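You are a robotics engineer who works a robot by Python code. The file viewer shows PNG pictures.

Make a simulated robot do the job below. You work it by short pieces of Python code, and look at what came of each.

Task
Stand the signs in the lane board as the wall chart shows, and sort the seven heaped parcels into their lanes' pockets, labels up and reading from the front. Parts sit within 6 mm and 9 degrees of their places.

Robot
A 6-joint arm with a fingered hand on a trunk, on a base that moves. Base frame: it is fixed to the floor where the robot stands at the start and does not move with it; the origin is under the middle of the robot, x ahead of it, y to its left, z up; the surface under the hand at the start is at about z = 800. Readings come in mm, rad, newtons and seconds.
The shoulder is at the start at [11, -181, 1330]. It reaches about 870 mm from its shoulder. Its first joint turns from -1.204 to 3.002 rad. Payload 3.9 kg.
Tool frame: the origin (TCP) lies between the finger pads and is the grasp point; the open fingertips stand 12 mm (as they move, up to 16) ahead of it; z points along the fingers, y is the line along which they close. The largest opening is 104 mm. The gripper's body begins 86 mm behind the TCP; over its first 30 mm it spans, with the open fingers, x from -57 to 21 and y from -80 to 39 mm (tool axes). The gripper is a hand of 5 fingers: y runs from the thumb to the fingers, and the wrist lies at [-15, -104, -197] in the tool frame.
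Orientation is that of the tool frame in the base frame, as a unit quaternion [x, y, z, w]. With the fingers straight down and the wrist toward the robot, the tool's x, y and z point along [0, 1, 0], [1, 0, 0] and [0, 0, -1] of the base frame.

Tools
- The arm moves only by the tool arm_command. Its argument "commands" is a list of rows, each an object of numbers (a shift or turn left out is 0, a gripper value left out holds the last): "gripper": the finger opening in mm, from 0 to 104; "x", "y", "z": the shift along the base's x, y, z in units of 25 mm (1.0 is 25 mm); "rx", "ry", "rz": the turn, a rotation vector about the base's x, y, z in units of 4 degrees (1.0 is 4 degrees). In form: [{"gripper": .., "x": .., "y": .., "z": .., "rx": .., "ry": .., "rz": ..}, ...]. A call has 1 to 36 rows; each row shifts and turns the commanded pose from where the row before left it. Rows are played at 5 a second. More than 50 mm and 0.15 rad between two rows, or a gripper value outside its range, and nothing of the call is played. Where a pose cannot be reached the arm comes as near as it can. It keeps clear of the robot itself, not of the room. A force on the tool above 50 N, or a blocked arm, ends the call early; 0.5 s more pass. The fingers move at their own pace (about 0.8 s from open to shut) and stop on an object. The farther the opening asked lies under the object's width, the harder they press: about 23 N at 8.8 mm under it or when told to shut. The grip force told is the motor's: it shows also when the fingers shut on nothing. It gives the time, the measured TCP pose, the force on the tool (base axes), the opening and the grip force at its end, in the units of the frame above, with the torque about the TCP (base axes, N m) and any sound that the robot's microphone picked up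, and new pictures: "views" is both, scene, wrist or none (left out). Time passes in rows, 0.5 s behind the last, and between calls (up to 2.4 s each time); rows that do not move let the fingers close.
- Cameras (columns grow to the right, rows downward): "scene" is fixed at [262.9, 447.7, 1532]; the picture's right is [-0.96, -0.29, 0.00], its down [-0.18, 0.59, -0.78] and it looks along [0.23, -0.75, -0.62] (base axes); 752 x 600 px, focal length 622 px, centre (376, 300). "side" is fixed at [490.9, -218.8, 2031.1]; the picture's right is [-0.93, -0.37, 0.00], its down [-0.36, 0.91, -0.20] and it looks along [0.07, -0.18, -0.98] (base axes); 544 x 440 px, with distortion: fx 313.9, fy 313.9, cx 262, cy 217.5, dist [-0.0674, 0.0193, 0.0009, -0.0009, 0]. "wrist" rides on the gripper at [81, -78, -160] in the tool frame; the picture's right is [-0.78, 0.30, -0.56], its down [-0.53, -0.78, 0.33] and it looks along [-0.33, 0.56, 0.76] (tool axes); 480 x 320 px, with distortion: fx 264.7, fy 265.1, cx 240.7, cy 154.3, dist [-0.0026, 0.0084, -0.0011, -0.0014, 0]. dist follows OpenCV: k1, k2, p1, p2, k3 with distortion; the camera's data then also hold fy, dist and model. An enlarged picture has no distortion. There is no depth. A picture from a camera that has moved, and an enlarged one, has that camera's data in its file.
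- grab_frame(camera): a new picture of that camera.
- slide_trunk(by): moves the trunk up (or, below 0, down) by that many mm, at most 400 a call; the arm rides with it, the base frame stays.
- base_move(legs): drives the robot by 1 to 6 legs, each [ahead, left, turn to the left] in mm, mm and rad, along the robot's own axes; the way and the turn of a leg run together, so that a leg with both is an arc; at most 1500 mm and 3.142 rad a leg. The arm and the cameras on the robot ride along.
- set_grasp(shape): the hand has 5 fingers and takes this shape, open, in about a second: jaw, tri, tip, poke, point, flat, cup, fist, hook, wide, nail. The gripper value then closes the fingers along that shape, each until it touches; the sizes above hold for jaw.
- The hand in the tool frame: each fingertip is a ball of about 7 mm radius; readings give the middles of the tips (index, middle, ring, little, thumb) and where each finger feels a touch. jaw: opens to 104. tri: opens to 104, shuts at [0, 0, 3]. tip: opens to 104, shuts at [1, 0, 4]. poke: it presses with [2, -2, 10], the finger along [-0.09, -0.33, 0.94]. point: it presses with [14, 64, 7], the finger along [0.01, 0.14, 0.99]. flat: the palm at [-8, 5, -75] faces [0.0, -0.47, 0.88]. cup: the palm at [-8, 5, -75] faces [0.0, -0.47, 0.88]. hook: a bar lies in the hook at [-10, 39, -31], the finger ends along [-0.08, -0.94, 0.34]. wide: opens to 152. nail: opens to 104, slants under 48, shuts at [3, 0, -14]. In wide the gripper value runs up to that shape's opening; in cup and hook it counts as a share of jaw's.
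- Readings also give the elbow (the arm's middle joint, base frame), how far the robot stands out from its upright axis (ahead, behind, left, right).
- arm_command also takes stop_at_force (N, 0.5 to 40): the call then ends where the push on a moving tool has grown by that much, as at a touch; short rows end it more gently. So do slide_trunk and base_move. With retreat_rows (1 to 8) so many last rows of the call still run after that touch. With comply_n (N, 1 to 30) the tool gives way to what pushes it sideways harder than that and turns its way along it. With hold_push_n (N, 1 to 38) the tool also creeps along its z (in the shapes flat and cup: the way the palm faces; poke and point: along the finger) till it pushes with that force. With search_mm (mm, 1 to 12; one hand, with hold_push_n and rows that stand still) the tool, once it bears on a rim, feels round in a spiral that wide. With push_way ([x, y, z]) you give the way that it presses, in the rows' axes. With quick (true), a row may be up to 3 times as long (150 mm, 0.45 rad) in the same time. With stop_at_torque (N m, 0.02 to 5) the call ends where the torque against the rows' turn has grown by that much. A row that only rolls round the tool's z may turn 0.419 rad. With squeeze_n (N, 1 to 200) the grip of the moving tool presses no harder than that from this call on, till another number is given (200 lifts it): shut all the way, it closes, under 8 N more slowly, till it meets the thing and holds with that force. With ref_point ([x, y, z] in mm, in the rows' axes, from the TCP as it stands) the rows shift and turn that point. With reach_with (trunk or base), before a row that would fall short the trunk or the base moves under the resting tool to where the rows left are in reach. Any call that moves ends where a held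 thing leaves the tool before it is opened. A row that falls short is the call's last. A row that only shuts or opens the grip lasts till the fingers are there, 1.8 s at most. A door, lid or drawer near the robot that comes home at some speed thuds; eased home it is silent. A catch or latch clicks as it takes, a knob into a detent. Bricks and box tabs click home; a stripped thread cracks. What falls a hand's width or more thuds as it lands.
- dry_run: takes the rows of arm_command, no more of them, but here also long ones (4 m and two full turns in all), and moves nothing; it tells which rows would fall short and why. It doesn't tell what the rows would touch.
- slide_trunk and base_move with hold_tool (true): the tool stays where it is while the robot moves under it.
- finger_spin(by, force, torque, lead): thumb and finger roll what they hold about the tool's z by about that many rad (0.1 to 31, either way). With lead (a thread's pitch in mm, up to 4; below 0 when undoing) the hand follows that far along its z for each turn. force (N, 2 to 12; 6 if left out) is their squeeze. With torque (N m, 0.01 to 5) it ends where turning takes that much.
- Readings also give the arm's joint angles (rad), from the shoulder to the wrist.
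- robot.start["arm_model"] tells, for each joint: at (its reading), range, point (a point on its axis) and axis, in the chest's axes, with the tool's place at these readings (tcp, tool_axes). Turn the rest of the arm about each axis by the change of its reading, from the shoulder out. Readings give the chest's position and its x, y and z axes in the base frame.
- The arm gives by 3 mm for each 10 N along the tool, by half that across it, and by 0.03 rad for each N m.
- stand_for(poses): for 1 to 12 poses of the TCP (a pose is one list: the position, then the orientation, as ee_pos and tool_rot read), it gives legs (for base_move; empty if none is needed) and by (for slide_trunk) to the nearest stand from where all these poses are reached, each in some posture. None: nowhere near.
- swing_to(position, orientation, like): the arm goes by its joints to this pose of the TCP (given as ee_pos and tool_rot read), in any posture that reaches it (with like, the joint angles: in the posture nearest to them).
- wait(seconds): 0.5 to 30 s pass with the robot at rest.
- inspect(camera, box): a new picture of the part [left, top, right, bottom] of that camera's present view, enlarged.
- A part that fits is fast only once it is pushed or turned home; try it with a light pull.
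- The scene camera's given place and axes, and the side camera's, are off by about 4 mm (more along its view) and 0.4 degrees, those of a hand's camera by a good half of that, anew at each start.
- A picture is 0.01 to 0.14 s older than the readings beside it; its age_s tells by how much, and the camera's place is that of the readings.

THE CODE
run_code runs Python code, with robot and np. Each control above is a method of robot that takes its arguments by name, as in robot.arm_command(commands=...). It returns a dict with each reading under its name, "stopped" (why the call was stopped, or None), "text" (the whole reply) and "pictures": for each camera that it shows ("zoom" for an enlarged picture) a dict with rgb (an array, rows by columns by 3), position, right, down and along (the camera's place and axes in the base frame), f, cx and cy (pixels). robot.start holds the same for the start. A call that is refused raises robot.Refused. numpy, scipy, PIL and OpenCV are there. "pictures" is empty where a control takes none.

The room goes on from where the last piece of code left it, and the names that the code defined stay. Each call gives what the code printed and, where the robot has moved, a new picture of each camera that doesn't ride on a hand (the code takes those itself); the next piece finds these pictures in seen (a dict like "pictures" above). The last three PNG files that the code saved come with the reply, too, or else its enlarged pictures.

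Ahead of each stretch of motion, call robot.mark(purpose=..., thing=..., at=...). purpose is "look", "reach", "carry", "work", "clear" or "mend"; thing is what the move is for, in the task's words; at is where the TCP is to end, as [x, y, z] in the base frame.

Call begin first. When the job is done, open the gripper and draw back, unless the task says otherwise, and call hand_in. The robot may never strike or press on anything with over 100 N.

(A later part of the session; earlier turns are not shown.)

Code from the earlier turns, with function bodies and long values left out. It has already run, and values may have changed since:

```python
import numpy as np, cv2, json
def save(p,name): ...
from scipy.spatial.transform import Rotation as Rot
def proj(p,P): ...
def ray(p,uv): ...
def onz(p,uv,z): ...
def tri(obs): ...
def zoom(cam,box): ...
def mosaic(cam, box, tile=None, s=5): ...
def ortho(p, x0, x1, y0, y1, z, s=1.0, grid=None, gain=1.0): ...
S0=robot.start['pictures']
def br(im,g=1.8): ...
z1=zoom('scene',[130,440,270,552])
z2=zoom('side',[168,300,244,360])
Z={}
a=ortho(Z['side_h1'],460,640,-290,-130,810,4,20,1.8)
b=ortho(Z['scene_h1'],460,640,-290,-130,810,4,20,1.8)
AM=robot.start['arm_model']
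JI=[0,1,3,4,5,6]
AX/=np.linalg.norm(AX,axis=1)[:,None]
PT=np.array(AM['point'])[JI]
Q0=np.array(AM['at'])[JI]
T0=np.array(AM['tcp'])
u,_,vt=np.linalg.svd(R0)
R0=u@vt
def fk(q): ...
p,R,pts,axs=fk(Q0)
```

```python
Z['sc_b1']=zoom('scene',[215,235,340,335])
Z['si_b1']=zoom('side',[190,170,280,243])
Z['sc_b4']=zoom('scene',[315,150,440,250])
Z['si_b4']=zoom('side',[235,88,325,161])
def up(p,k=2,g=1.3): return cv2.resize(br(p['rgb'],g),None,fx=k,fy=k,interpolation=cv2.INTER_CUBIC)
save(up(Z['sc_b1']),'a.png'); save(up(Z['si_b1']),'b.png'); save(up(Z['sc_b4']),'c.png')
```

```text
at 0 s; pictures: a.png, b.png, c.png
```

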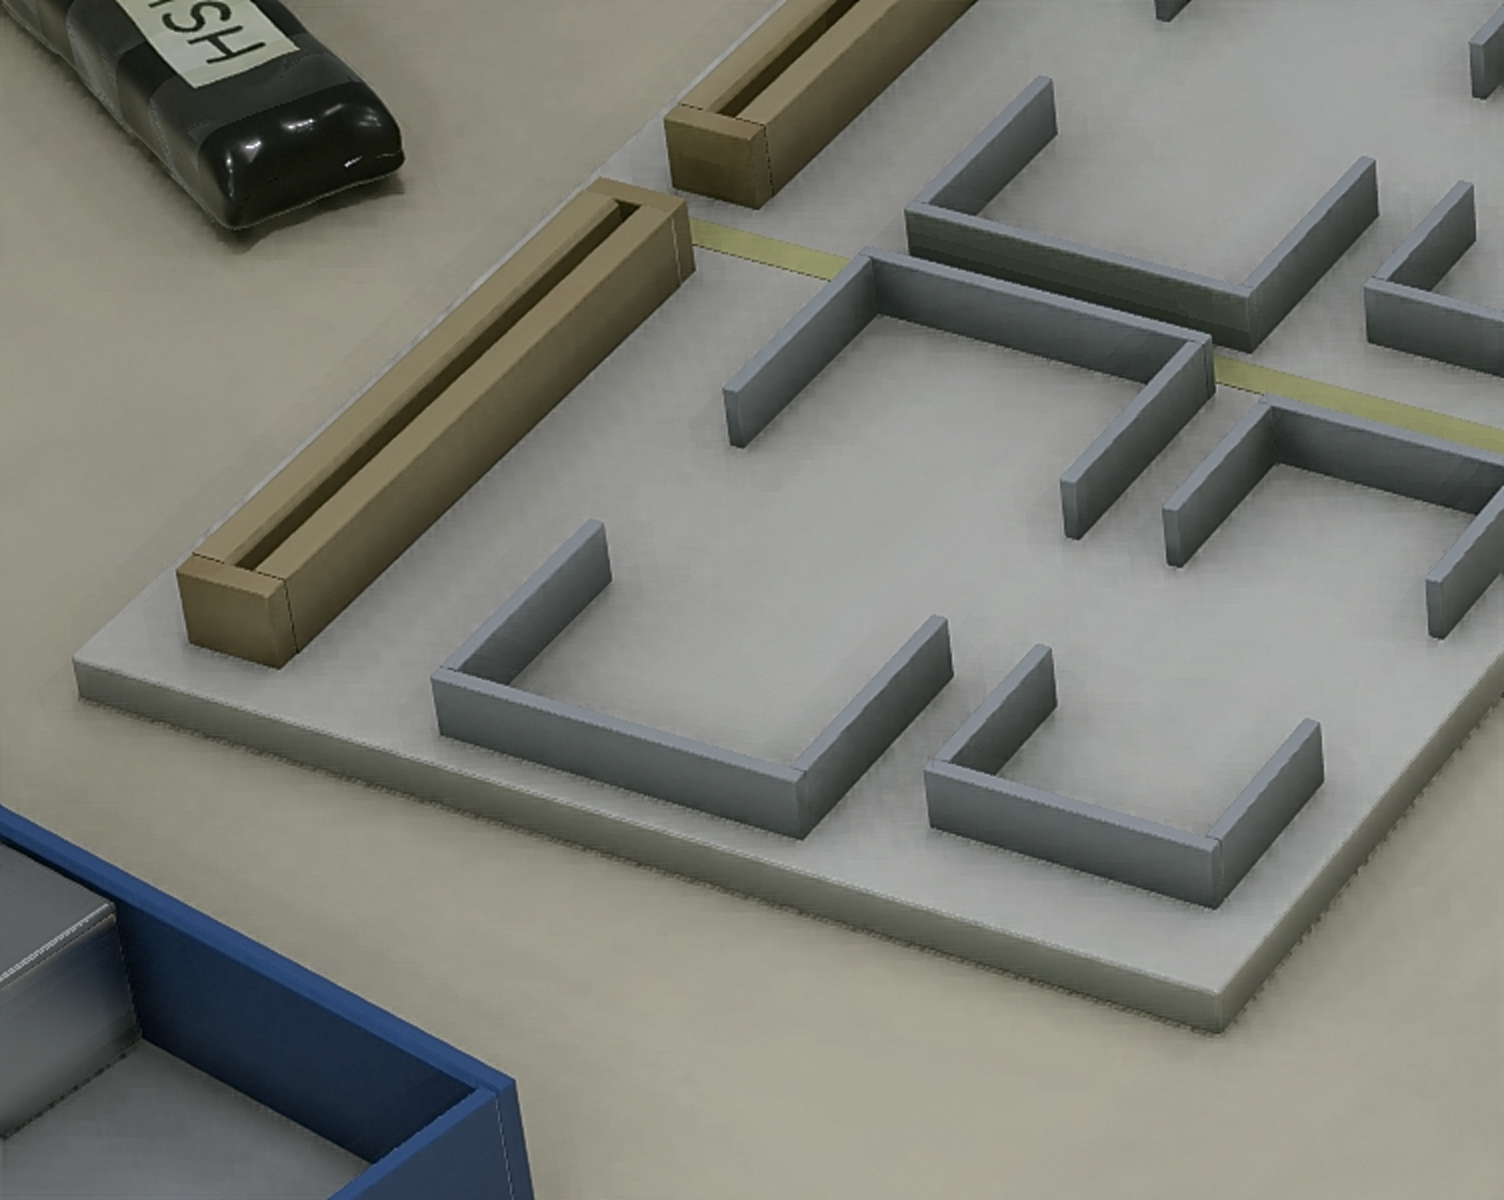

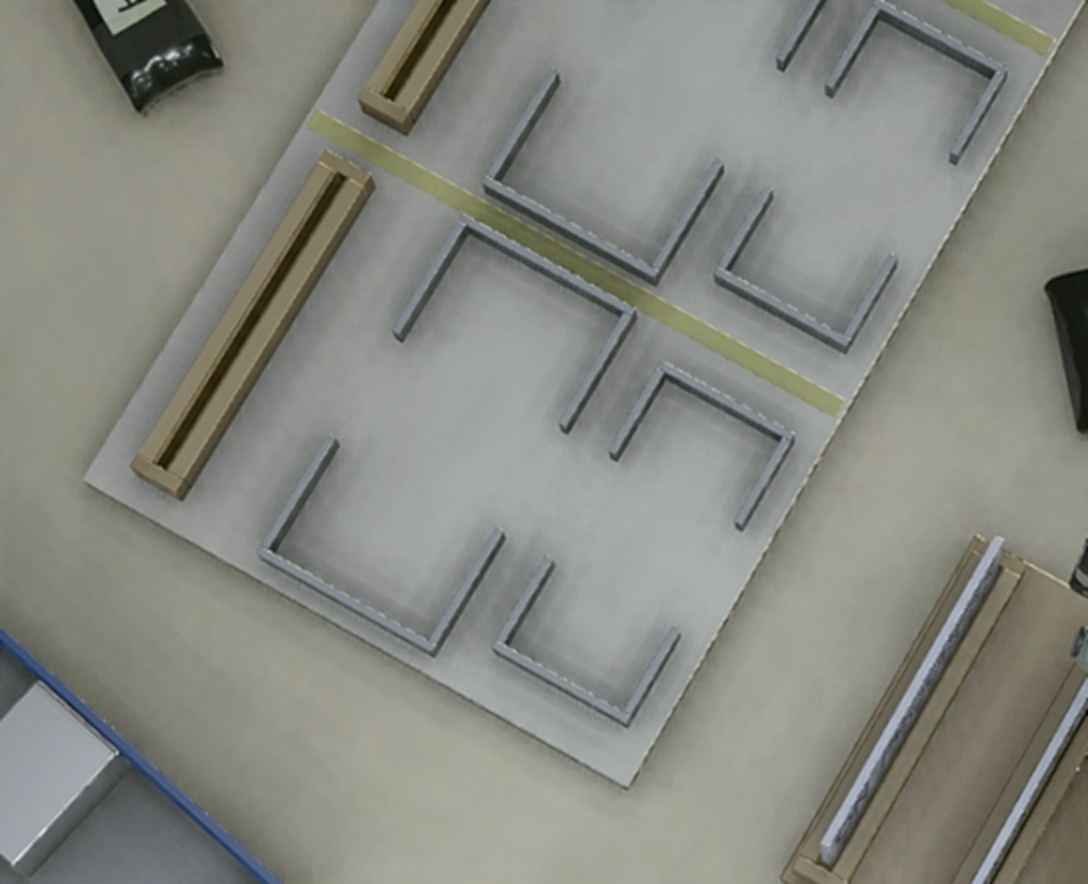

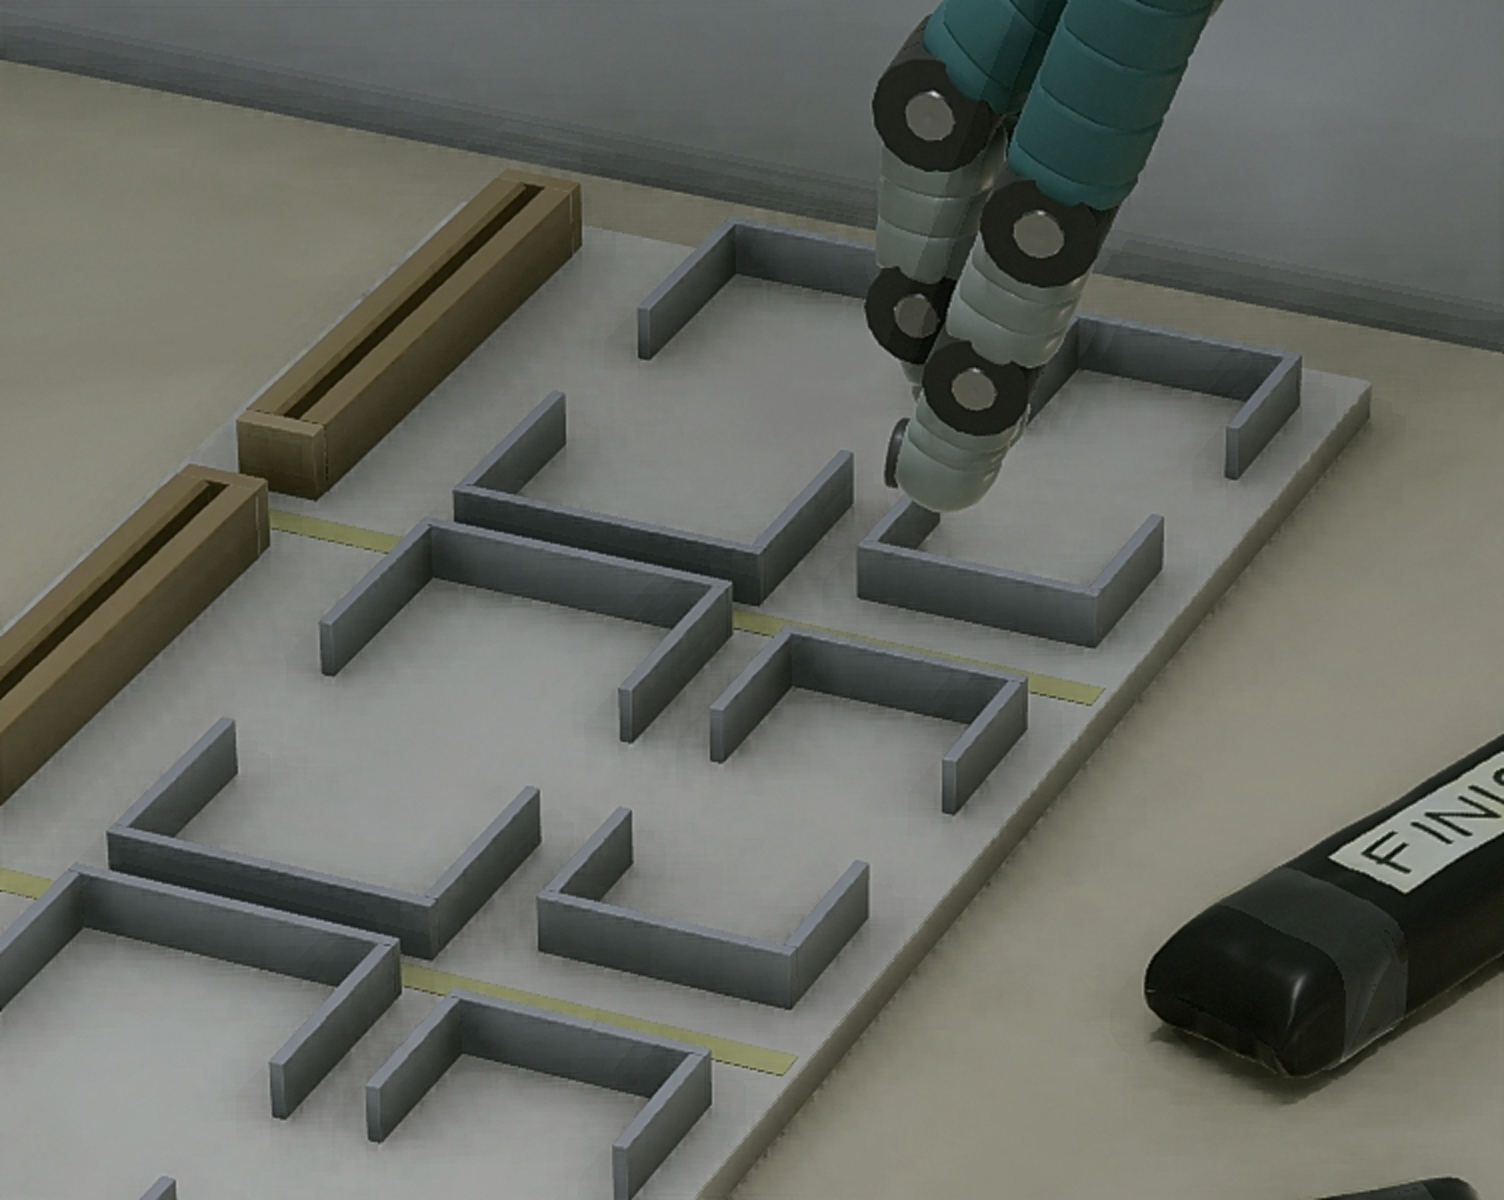

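```python
Z['sc_rk']=zoom('scene',[340,258,465,358])
Z['si_rk']=zoom('side',[240,200,330,273])
save(up(Z['si_b4']),'a.png'); save(up(Z['sc_rk']),'b.png'); save(up(Z['si_rk']),'c.png')
```

```text
at 0 s; pictures: a.png, b.png, c.png
```

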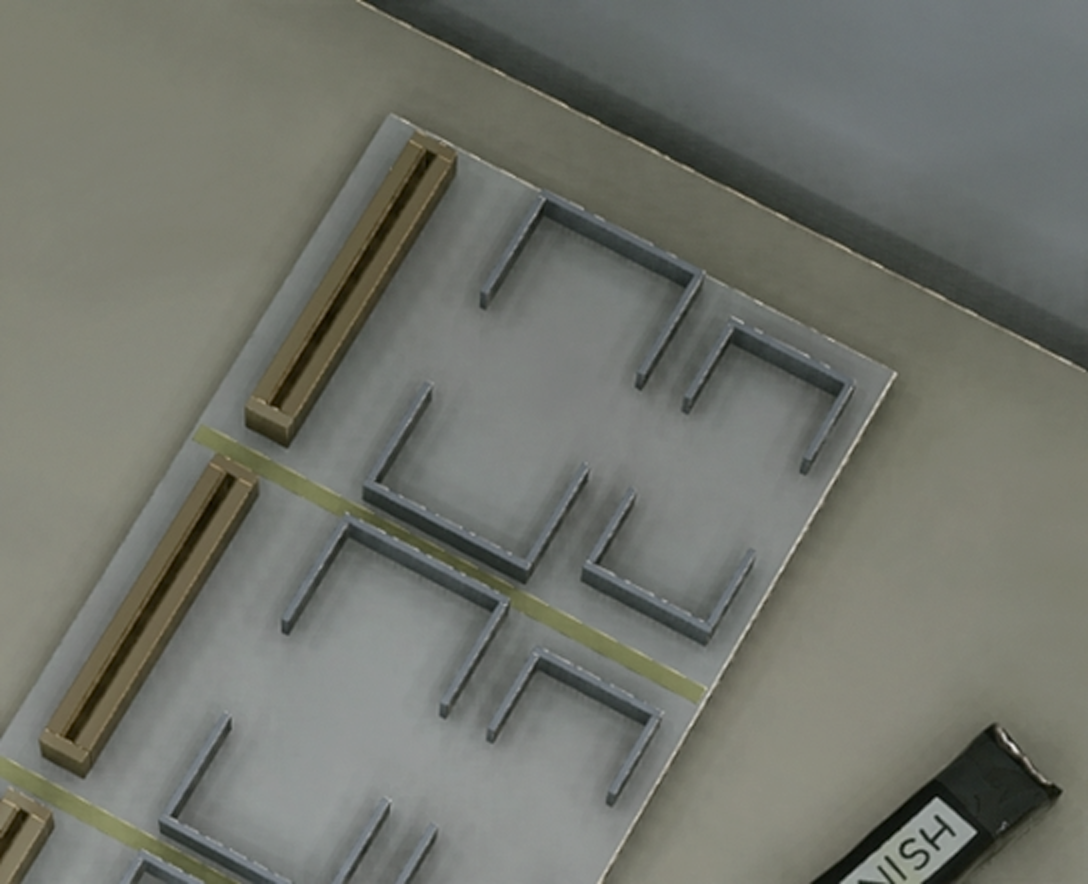

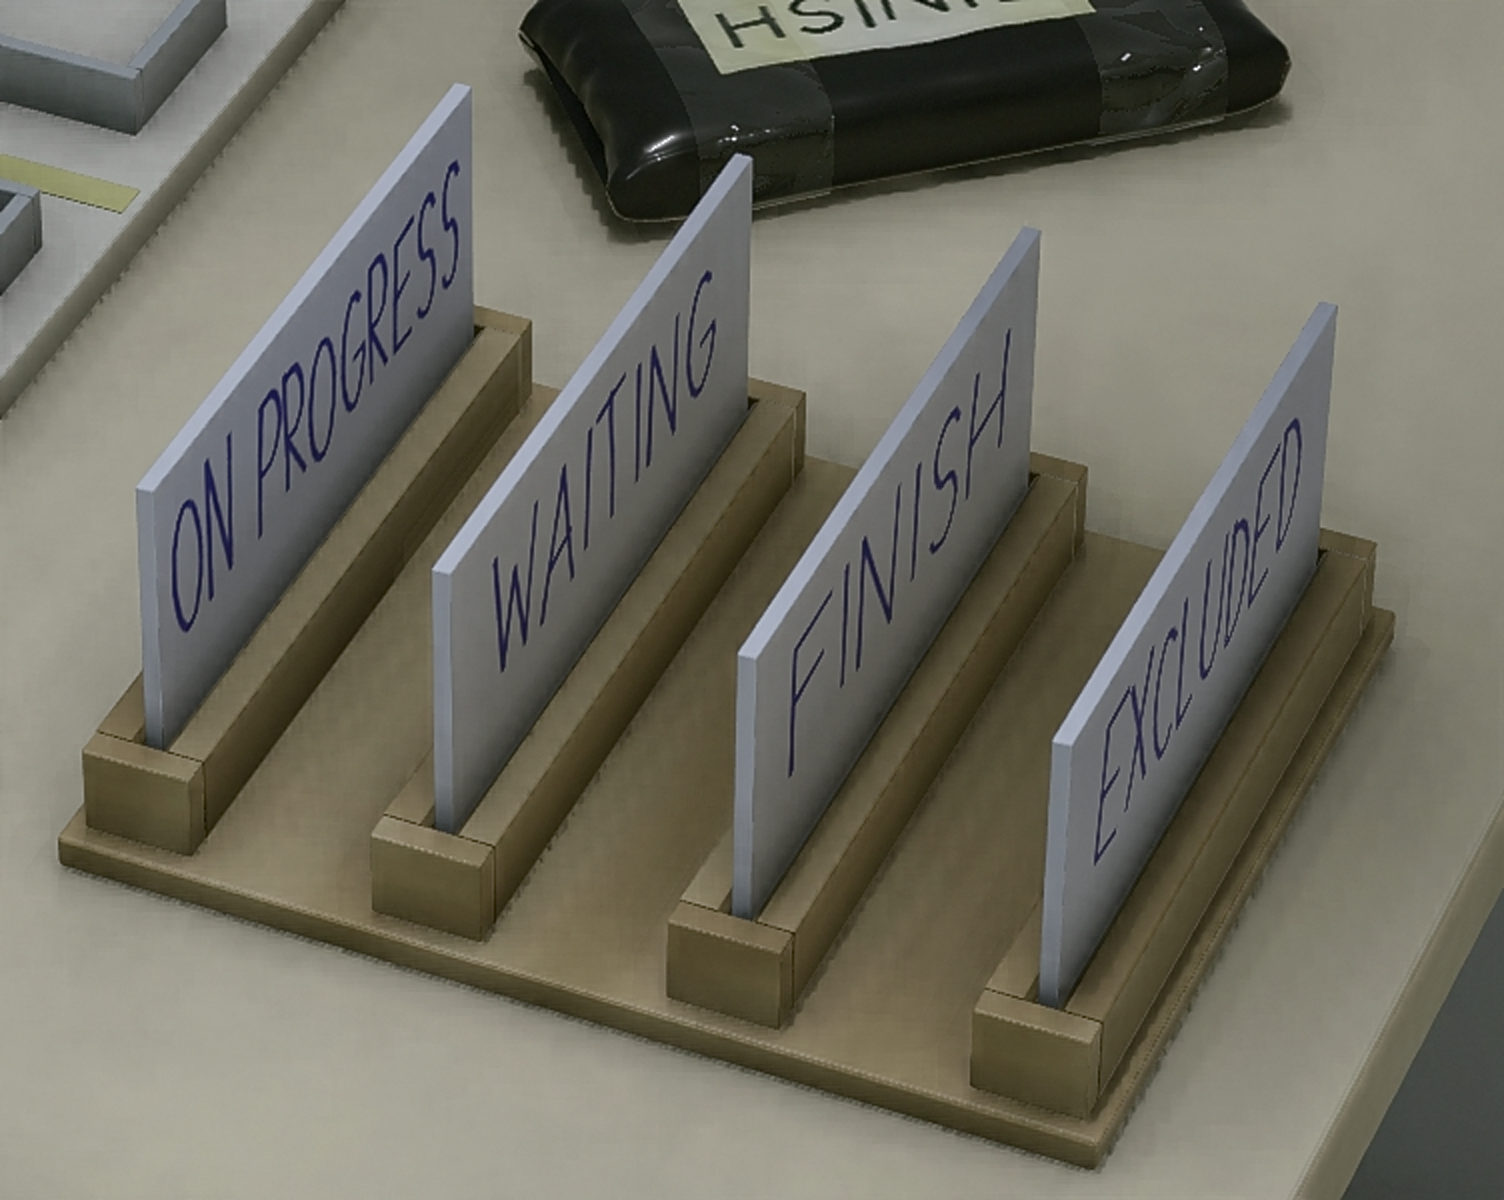

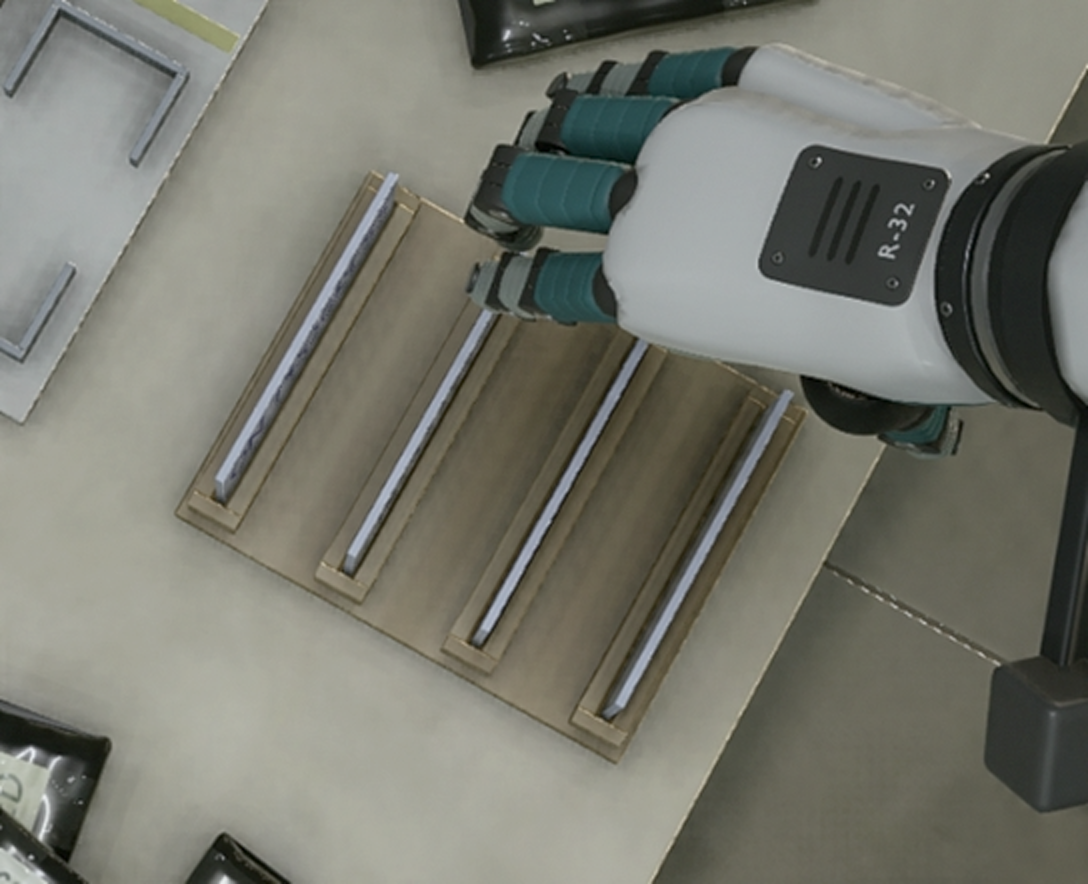

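```python
Z['w0_rk']=zoom('wrist',[55,135,235,285])
Z['w0_b1']=zoom('wrist',[155,60,275,180])
Z['w0_h1']=zoom('wrist',[0,45,165,160])
save(up(Z['w0_rk'],3),'a.png'); save(up(Z['w0_b1'],3),'b.png'); save(up(Z['w0_h1'],3),'c.png')
print({k:(v if k!='rgb' else v.shape) for k,v in Z['w0_rk'].items()})
```

```text
{'position': array([ 358.9, -330.1, 1224.9]), 'right': array([ 0.2956, -0.7771,  0.5556]), 'down': array([-0.7776, -0.5337, -0.3326]), 'along': array([ 0.555 , -0.3337, -0.7619]), 'f': 564.7, 'cx': 443.3, 'cy': 41.0, 'age_s': 0.026, 'rgb': (320, 480, 3)}
at 0 s; pictures: a.png, b.png, c.png
```

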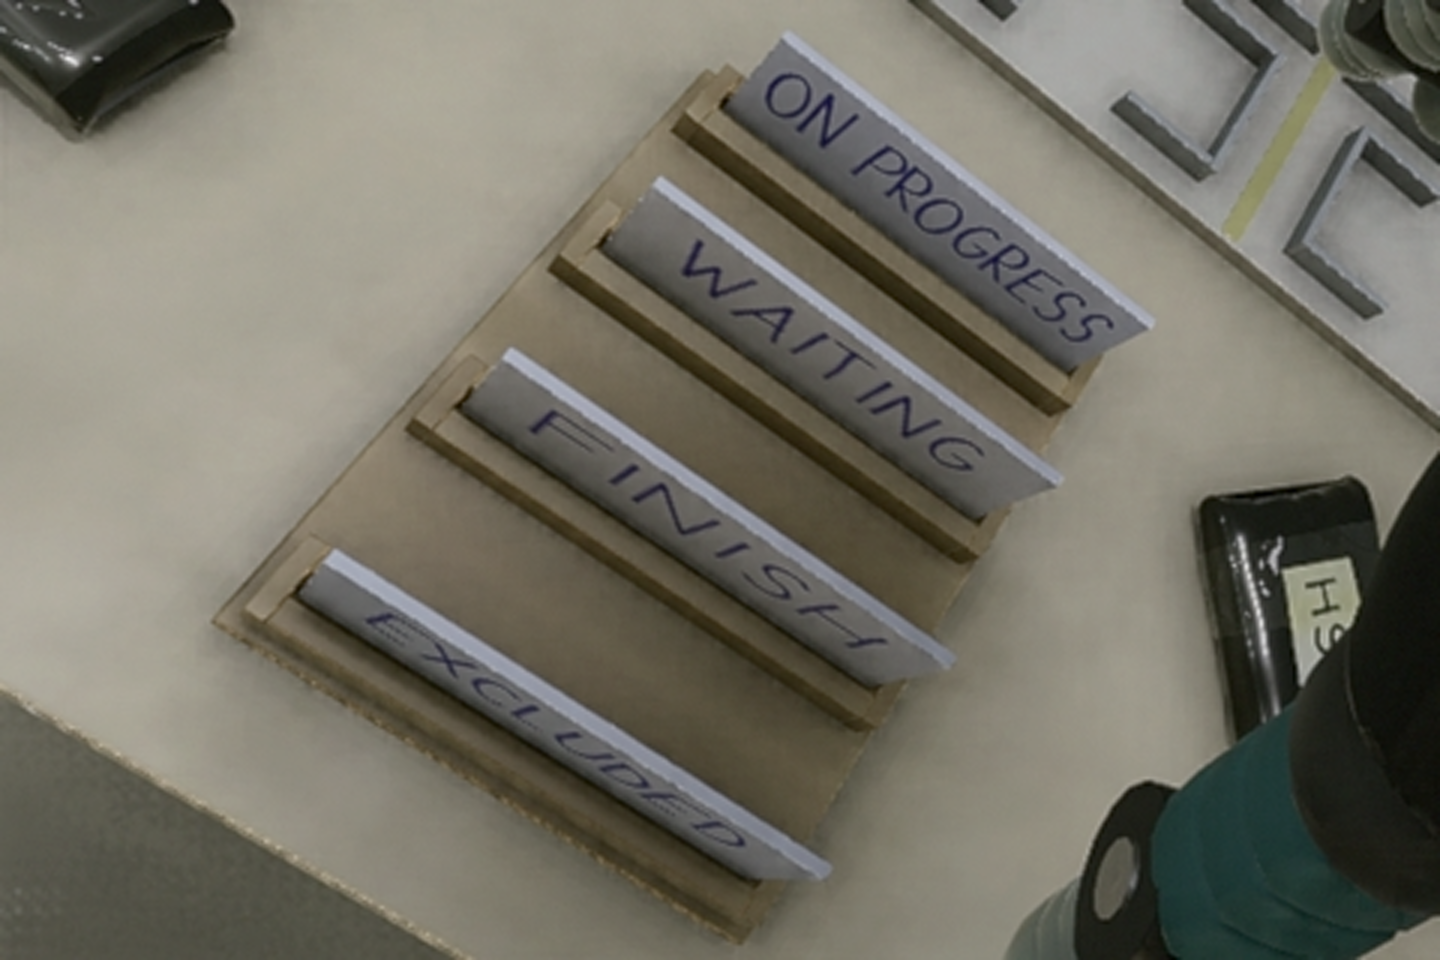

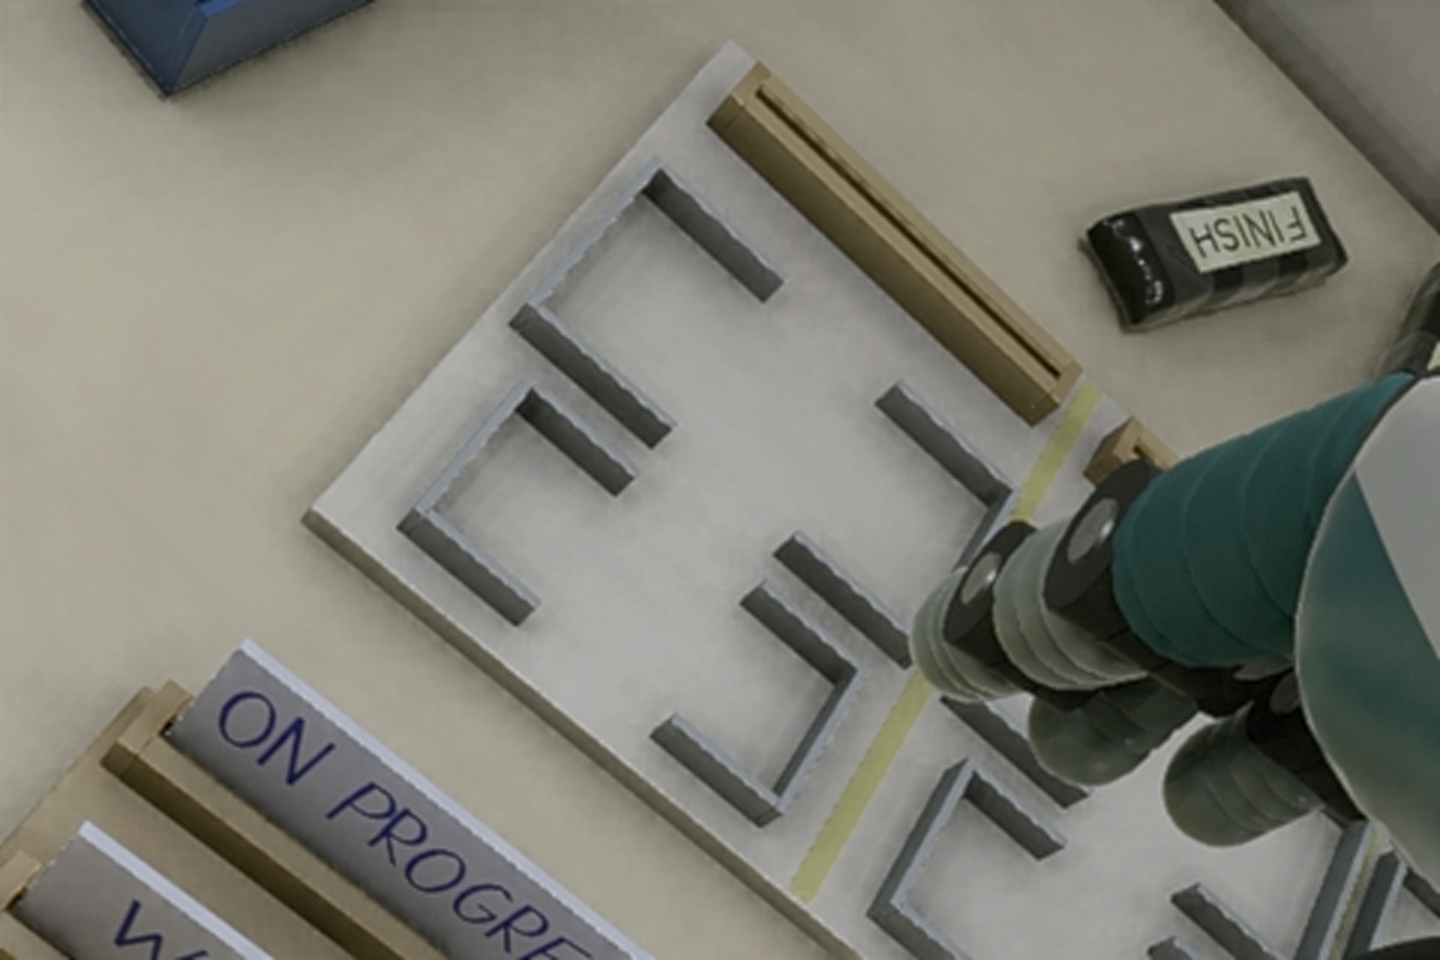

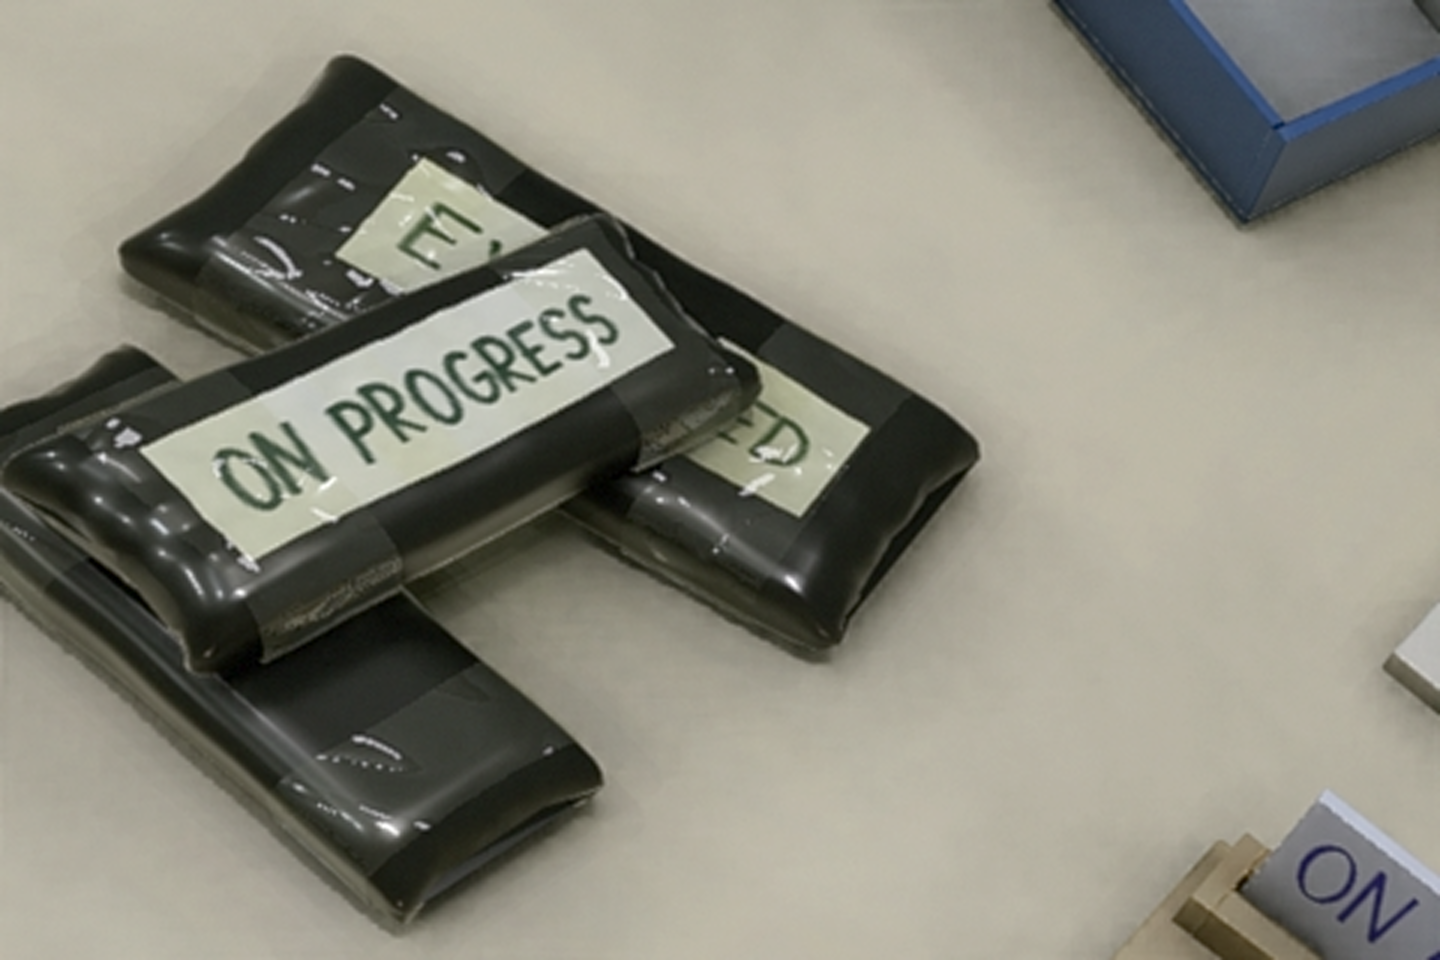

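```python
from scipy.optimize import least_squares
PAR=dict(bx=622,by=-352,bpsi=-0.125,zt=800,hb=8,Lb=590,Wb=205,pitch=145,vh=185,Lh=124,Wh=19,Hh=18,Ls=113,Ws=5.5,
 vb=108,Lbo=131,Wbo=66,t=3,Hp=13,gb=50,vs=37,Lso=108,Wso=50,gs=50,
 rx=410,ry=-325,rpsi=-0.125,hr=6,Lr=130,Wr=165,rp=47,Lc=110,Tc=4,Hc=60)
for i in range(4): PAR['cu%d'%i]=0; PAR['cv%d'%i]=0
def fr(x,y,psi,z):
    V=np.array([np.cos(psi),np.sin(psi),0]);U=np.array([np.sin(psi),-np.cos(psi),0])
    return lambda u,v,h=0: np.array([x,y,z])+u*U+v*V+np.array([0,0,h])
def mp(P,key):
    B=fr(P['bx'],P['by'],P['bpsi'],P['zt']+P['hb']); K=fr(P['rx'],P['ry'],P['rpsi'],P['zt']+P['hr'])
    k=key[0]
    if k=='board': _,su,sv,top=key; return B(P['Lb']*(su+1)/2,P['Wb']*(sv+1)/2,0 if top else -P['hb'])
    if k=='rack': _,su,sv,top=key; return K(P['Lr']*(su+1)/2,P['Wr']*(sv+1)/2,0 if top else -P['hr'])
    _,i,su,sv,top=key
    uc=P['Lb']/2+(i-1.5)*P['pitch']; vr=P['Wr']/2+(i-1.5)*P['rp']
    if k=='hold': return B(uc+su*P['Lh']/2,P['vh']+sv*P['Wh']/2,P['Hh']*top)
    if k=='slot': return B(uc+su*P['Ls']/2,P['vh']+sv*P['Ws']/2,P['Hh']*top)
    if k=='big': return B(uc+su*P['Lbo']/2,P['vb']+sv*P['Wbo']/2,P['Hp']*top)
    if k=='small': return B(uc+su*P['Lso']/2,P['vs']+sv*P['Wso']/2,P['Hp']*top)
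    if k=='bigt': return B(uc+su*P['gb']/2,P['vb']+sv*P['Wbo']/2,P['Hp']*top)      # wall end, outer
    if k=='bigti': return B(uc+su*P['gb']/2,P['vb']+sv*(P['Wbo']/2-P['t']),P['Hp']*top)
    if k=='smallt': return B(uc+su*P['gs']/2,P['vs']+sv*P['Wso']/2,P['Hp']*top)
    if k=='smallti': return B(uc+su*P['gs']/2,P['vs']+sv*(P['Wso']/2-P['t']),P['Hp']*top)
    if k=='rh': return K(P['Lr']/2+su*P['Lh']/2,vr+sv*P['Wh']/2,P['Hh']*top)
    if k=='card': return K(P['Lr']/2+P['cu%d'%i]+su*P['Lc']/2,vr+P['cv%d'%i]*top+sv*P['Tc']/2,P['Hc']*top)
OBS=[]
def add(name,k,lst):
    for key,uv in lst: OBS.append((name,key,(np.array(uv,float)+.5)/k-.5))
add('sc_b1',2,[(('board',-1,-1,1),(1221,992)),(('board',-1,-1,0),(1221,1033)),(('board',-1,1,1),(73,657)),(('board',-1,1,0),(79,699)),
 (('hold',0,-1,1,1),(177,570)),(('hold',0,-1,-1,1),(273,596)),(('hold',0,-1,-1,0),(282,667)),(('hold',0,-1,1,0),(189,642)),(('hold',0,1,1,1),(598,177)),(('hold',0,1,-1,1),(686,198)),(('hold',0,1,-1,0),(695,270)),
 (('slot',0,-1,-1,1),(252,569)),(('slot',0,1,1,1),(614,199)),(('slot',0,1,-1,1),(641,206)),
 (('hold',1,-1,1,1),(665,117)),(('hold',1,-1,-1,0),(759,208)),
 (('big',0,-1,1,1),(431,676)),(('big',0,-1,-1,1),(797,781)),(('big',0,-1,-1,0),(802,839)),(('big',0,-1,1,0),(440,735)),(('big',0,1,1,1),(864,247)),(('big',0,1,-1,1),(1211,338)),(('big',0,1,-1,0),(1215,391)),
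 (('bigt',0,-1,1,1),(589,519)),(('bigti',0,-1,1,1),(604,523)),(('bigti',0,-1,-1,1),(931,615)),(('bigt',0,-1,-1,1),(947,619)),(('bigt',0,-1,-1,0),(953,673)),(('bigt',0,1,1,1),(722,389)),(('bigti',0,1,1,1),(736,393)),(('bigti',0,1,-1,1),(1060,480)),(('bigt',0,1,-1,1),(1075,484)),(('bigt',0,1,-1,0),(1078,540)),
 (('small',0,-1,1,1),(924,770)),(('small',0,-1,-1,1),(1214,850)),(('small',0,-1,-1,0),(1214,908)),(('small',0,1,1,1),(1265,394)),
 (('smallt',0,-1,1,1),(1037,644)),(('smallti',0,-1,1,1),(1052,648)),(('smallti',0,-1,-1,1),(1306,718)),(('smallt',0,-1,-1,1),(1321,722)),(('smallt',0,1,1,1),(1162,508)),(('smallt',0,1,-1,1),(1441,583)),
 (('big',1,-1,1,1),(904,209)),(('big',1,-1,-1,0),(1251,353))])
add('sc_b4',2,[(('board',1,-1,1),(1371,381)),(('board',1,-1,0),(1370,415)),(('hold',3,-1,1,1),(237,418)),(('hold',3,-1,-1,0),(319,499)),(('hold',3,1,1,1),(504,169)),(('hold',3,1,-1,1),(581,184)),(('hold',3,1,-1,0),(582,245)),
 (('slot',3,1,1,1),(523,183)),(('slot',3,1,-1,1),(546,187)),(('slot',3,-1,-1,1),(299,419)),(('hold',2,1,1,1),(187,463)),(('hold',2,1,-1,1),(267,480)),
 (('big',3,-1,1,1),(453,490)),(('big',3,-1,-1,0),(760,605)),(('small',3,-1,1,1),(857,546)),(('small',3,-1,-1,0),(1096,647)),(('small',3,1,-1,1),(1301,355)),(('big',2,-1,1,1),(107,832)),(('big',2,-1,-1,0),(433,959)),(('small',2,-1,-1,0),(791,1009)),(('small',2,1,-1,1),(1027,679)),(('big',2,1,-1,1),(732,582))])
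add('si_b1',2,[(('board',-1,-1,1),(628,787)),(('board',-1,1,1),(84,481)),(('hold',0,-1,1,1),(131,465)),(('hold',0,1,1,1),(328,152)),(('hold',0,1,-1,1),(373,175)),(('big',0,-1,1,1),(259,551)),(('big',0,1,1,1),(464,217)),(('big',0,1,-1,1),(636,311)),(('small',0,1,1,1),(663,363)),(('small',0,1,-1,1),(796,434)),(('small',0,-1,1,1),(495,646)),(('small',0,-1,-1,0),(627,727)),(('small',1,1,-1,1),(1007,68)),(('small',1,-1,-1,0),(847,353))])
add('si_b4',2,[(('board',1,1,1),(392,114)),(('board',1,-1,1),(897,372)),(('hold',3,-1,1,1),(246,404)),(('hold',3,-1,-1,0),(287,447)),(('hold',3,1,-1,1),(457,152)),(('big',3,1,1,1),(543,191)),(('big',3,1,-1,1),(704,272)),(('small',3,1,-1,1),(856,381)),(('small',3,-1,-1,0),(707,644)),(('hold',2,-1,-1,0),(83,778)),(('hold',2,1,-1,1),(258,480))])
add('sc_rk',2,[(('rack',-1,1,1),(58,838)),(('rack',-1,1,0),(60,864)),(('rack',-1,-1,1),(1100,1143)),(('rack',-1,-1,0),(1098,1169)),(('rack',1,-1,1),(1395,612)),
 (('rh',3,-1,1,1),(82,750)),(('rh',3,-1,-1,0),(193,854)),(('rh',3,1,-1,1),(531,320)),(('rh',2,-1,1,1),(371,834)),(('rh',2,-1,-1,0),(482,940)),(('rh',2,1,-1,1),(806,392)),(('rh',1,-1,1,1),(668,920)),(('rh',1,-1,-1,0),(780,1027)),(('rh',1,1,-1,1),(1087,467)),(('rh',0,-1,1,1),(973,1008)),(('rh',0,-1,-1,0),(1088,1117)),(('rh',0,1,-1,1),(1377,543)),
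 (('card',3,-1,1,1),(136,488)),(('card',3,-1,-1,1),(154,492)),(('card',3,1,1,1),(455,84)),(('card',3,1,-1,1),(471,87)),
 (('card',2,-1,1,1),(432,570)),(('card',2,-1,-1,1),(451,574)),(('card',2,1,1,1),(736,153)),(('card',2,1,-1,1),(753,157)),
 (('card',1,-1,1,1),(737,655)),(('card',1,-1,-1,1),(756,659)),(('card',1,1,1,1),(1024,227)),(('card',1,1,-1,1),(1041,231)),
 (('card',0,-1,1,1),(1052,741)),(('card',0,-1,-1,1),(1072,746)),(('card',0,1,1,1),(1320,302)),(('card',0,1,-1,1),(1338,306))])
add('si_rk',2,[(('rack',-1,1,1),(176,512)),(('rack',-1,-1,1),(617,762)),(('rack',1,-1,1),(806,412)),(('card',3,1,1,1),(389,172)),(('card',3,1,-1,1),(399,177)),(('card',3,-1,1,1),(216,481)),(('card',0,1,1,1),(786,390)),(('card',0,1,-1,1),(795,395)),(('card',0,-1,-1,1),(623,711))])
add('w0_rk',3,[(('rack',-1,-1,1),(213,621)),(('card',3,-1,1,1),(790,31)),(('card',3,1,1,1),(1156,321)),(('card',2,-1,1,1),(661,176)),(('card',2,1,1,1),(1065,480)),(('card',1,-1,1,1),(511,347)),(('card',1,1,1,1),(957,659)),(('card',0,-1,1,1),(333,548)),(('card',0,1,1,1),(832,868)),(('card',0,1,-1,1),(823,880)),(('rh',3,-1,-1,0),(671,128)),(('rh',2,-1,-1,0),(549,266)),(('rh',1,-1,-1,0),(406,428))])
add('w0_b1',3,[(('board',-1,1,1),(729,39)),(('board',-1,-1,1),(312,508)),(('hold',0,-1,1,1),(760,62)),(('hold',0,-1,-1,0),(707,123)),(('hold',0,1,-1,0),(1034,425)),(('hold',0,1,1,1),(1083,371)),(('big',0,-1,1,1),(659,157)),(('big',0,-1,-1,0),(509,323)),(('small',0,-1,-1,0),(397,527)),(('small',0,1,-1,0),(760,828)),(('smallt',0,-1,-1,0),(517,626)),(('smallt',0,1,-1,0),(651,735)),(('bigt',0,-1,-1,0),(651,448)),(('small',1,-1,-1,0),(867,914))])
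# camera corrections: rotation (camera axes) and shift (camera axes)
CAM={'scene':np.zeros(6),'side':np.zeros(6),'wrist':np.zeros(6)}
def camof(name): return 'scene' if name.startswith('sc') else 'side' if name.startswith('si') else 'wrist'
def cor(p,c):
    if isinstance(c,str): c=CAM[c]
    M=np.stack([p['right'],p['down'],p['along']],1); u,_,vt=np.linalg.svd(M); M=u@vt
    q=dict(p); q['position']=np.asarray(p['position'])+M@c[3:]; M=M@Rot.from_rotvec(c[:3]*1e-3).as_matrix()
    q['right'],q['down'],q['along']=M.T; return q
SIG={'scene':np.array([5,5,5,3,3,6.]),'side':np.array([5,5,5,3,3,6.]),'wrist':np.array([3,3,3,1.7,1.7,3.])}
def ba():
    keys=list(PAR)
    def unp(x): return dict(zip(keys,x[:len(keys)])),{c:x[len(keys)+6*i:len(keys)+6*i+6] for i,c in enumerate(CAM)}
    def res(x):
        P,C=unp(x); cs={n:cor(Z[n],C[camof(n)]) for n in set(o[0] for o in OBS)}
        r=[(proj(cs[n],mp(P,k))-uv)/0.8 for n,k,uv in OBS]
        return np.concatenate(r+[C[c]/SIG[c] for c in C]+[[P['c%s%d'%(a,i)]/2 for a in 'uv' for i in range(4)]])
    x0=np.concatenate([[PAR[k] for k in keys]]+list(CAM.values()))
    s=least_squares(res,x0,loss='soft_l1',x_scale='jac'); P,C=unp(s.x)
    r=res(s.x)[:2*len(OBS)].reshape(-1,2)*.8
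    cov=np.linalg.pinv(s.jac.T@s.jac); sd=np.sqrt(np.diag(cov))
    print('rms',np.sqrt((r**2).mean()),[(OBS[i][:2],r[i].round(1)) for i in np.where(np.abs(r).max(1)>2)[0]])
    print({k:(round(P[k],4 if 'psi' in k else 1),round(sd[i],4 if 'psi' in k else 1)) for i,k in enumerate(keys)}); print({c:v.round(1) for c,v in C.items()})
    return P,C
np.set_printoptions(suppress=True,linewidth=160,legacy='1.25')
P,C=ba(); PAR.update(P); CAM.update(C)
```

```text
rms 0.5708947598969153 [(('sc_b1', ('hold', 0, -1, -1, 1)), array([-2.2, -0.2])), (('si_b4', ('hold', 2, 1, -1, 1)), array([ 0.6, -2.1])), (('sc_rk', ('rack', -1, 1, 1)), array([-0.1, -2.8])), (('sc_rk', ('rack', -1, -1, 1)), array([-0.8, -2.3]))]
{'bx': (623.9, 2.8), 'by': (-352.9, 2.3), 'bpsi': (-0.1323, 0.0026), 'zt': (799.7, 4.7), 'hb': (8.7, 0.3), 'Lb': (579.3, 4.0), 'Wb': (208.5, 1.5), 'pitch': (144.9, 1.0), 'vh': (184.5, 1.3), 'Lh': (123.8, 0.9), 'Wh': (17.6, 0.2), 'Hh': (14.4, 0.2), 'Ls': (114.6, 0.9), 'Ws': (5.3, 0.3), 'vb': (109.8, 0.8), 'Lbo': (131.9, 0.9), 'Wbo': (66.5, 0.5), 't': (2.7, 0.1), 'Hp': (11.2, 0.1), 'gb': (40.2, 0.4), 'vs': (34.9, 0.3), 'Lso': (110.1, 0.8), 'Wso': (50.5, 0.4), 'gs': (40.1, 0.4), 'rx': (403.9, 2.1), 'ry': (-323.0, 2.2), 'rpsi': (-0.1318, 0.0026), 'hr': (5.8, 0.3), 'Lr': (130.5, 1.0), 'Wr': (164.3, 1.2), 'rp': (46.9, 0.3), 'Lc': (111.7, 0.8), 'Tc': (2.8, 0.1), 'Hc': (61.3, 0.5), 'cu0': (-0.2, 0.3), 'cv0': (-0.1, 0.2), 'cu1': (-0.1, 0.4), 'cv1': (-0.0, 0.2), 'cu2': (0.1, 0.4), 'cv2': (-0.0, 0.2), 'cu3': (0.0, 0.4), 'cv3': (-0.1, 0.2)}
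{'scene': array([ 9.5, -4.2,  6.5,  0.7,  5.5,  5.9]), 'side': array([ 0.4,  4. , -4.4, -0.3,  0.2, -1.3]), 'wrist': array([-1.8,  1.5,  0.4,  0.8, -0.3, -1.2])}
at 0 s; pictures: none, as the robot has not moved
```

```python
Z['side_h2']=z2; Z['scene_h2']=z1
def C_(n): return cor(Z[n],camof(n))
def pair(a,b,x0,x1,y0,y1,z,s=4,g=1.8,stack='h'):
    A=ortho(a,x0,x1,y0,y1,z,s,20,g);B=ortho(b,x0,x1,y0,y1,z,s,20,g)
    return np.hstack([A,B]) if stack=='h' else np.vstack([A,B])
save(pair(C_('side_h1'),C_('scene_h1'),470,630,-290,-130,820,5),'a.png')
save(pair(C_('side_r'),C_('scene_r'),420,580,-650,-490,820,5),'b.png')
save(pair(C_('side_h2'),C_('scene_h2'),560,730,-40,130,820,4.5),'c.png')
f3=lambda uv:(np.array(uv)+.5)/3-.5
for uv in [(139,449),(255,562),(586,248),(675,348),(424,156),(336,256),(871,432),(800,516)]:
    print([onz(C_('w0_h1'),f3(uv),z).round(1) for z in (820,840)])
```

```text
[array([ 520.1, -176.9,  820. ]), array([ 512.1, -184.5,  840. ])]
[array([ 513.2, -199.2,  820. ]), array([ 505.6, -205.6,  840. ])]
[array([ 594. , -198.6,  820. ]), array([ 582.4, -205.1,  840. ])]
[array([ 586.4, -219.7,  820. ]), array([ 575.2, -225.1,  840. ])]
[array([ 592.2, -171.5,  820. ]), array([ 580.7, -179.3,  840. ])]
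[array([ 566.7, -174.4,  820. ]), array([ 556.5, -182. ,  840. ])]
[array([ 593.5, -252.4,  820. ]), array([ 581.9, -256.2,  840. ])]
[array([ 570.8, -252.8,  820. ]), array([ 560.3, -256.6,  840. ])]
at 0 s; pictures: a.png, b.png, c.png
```

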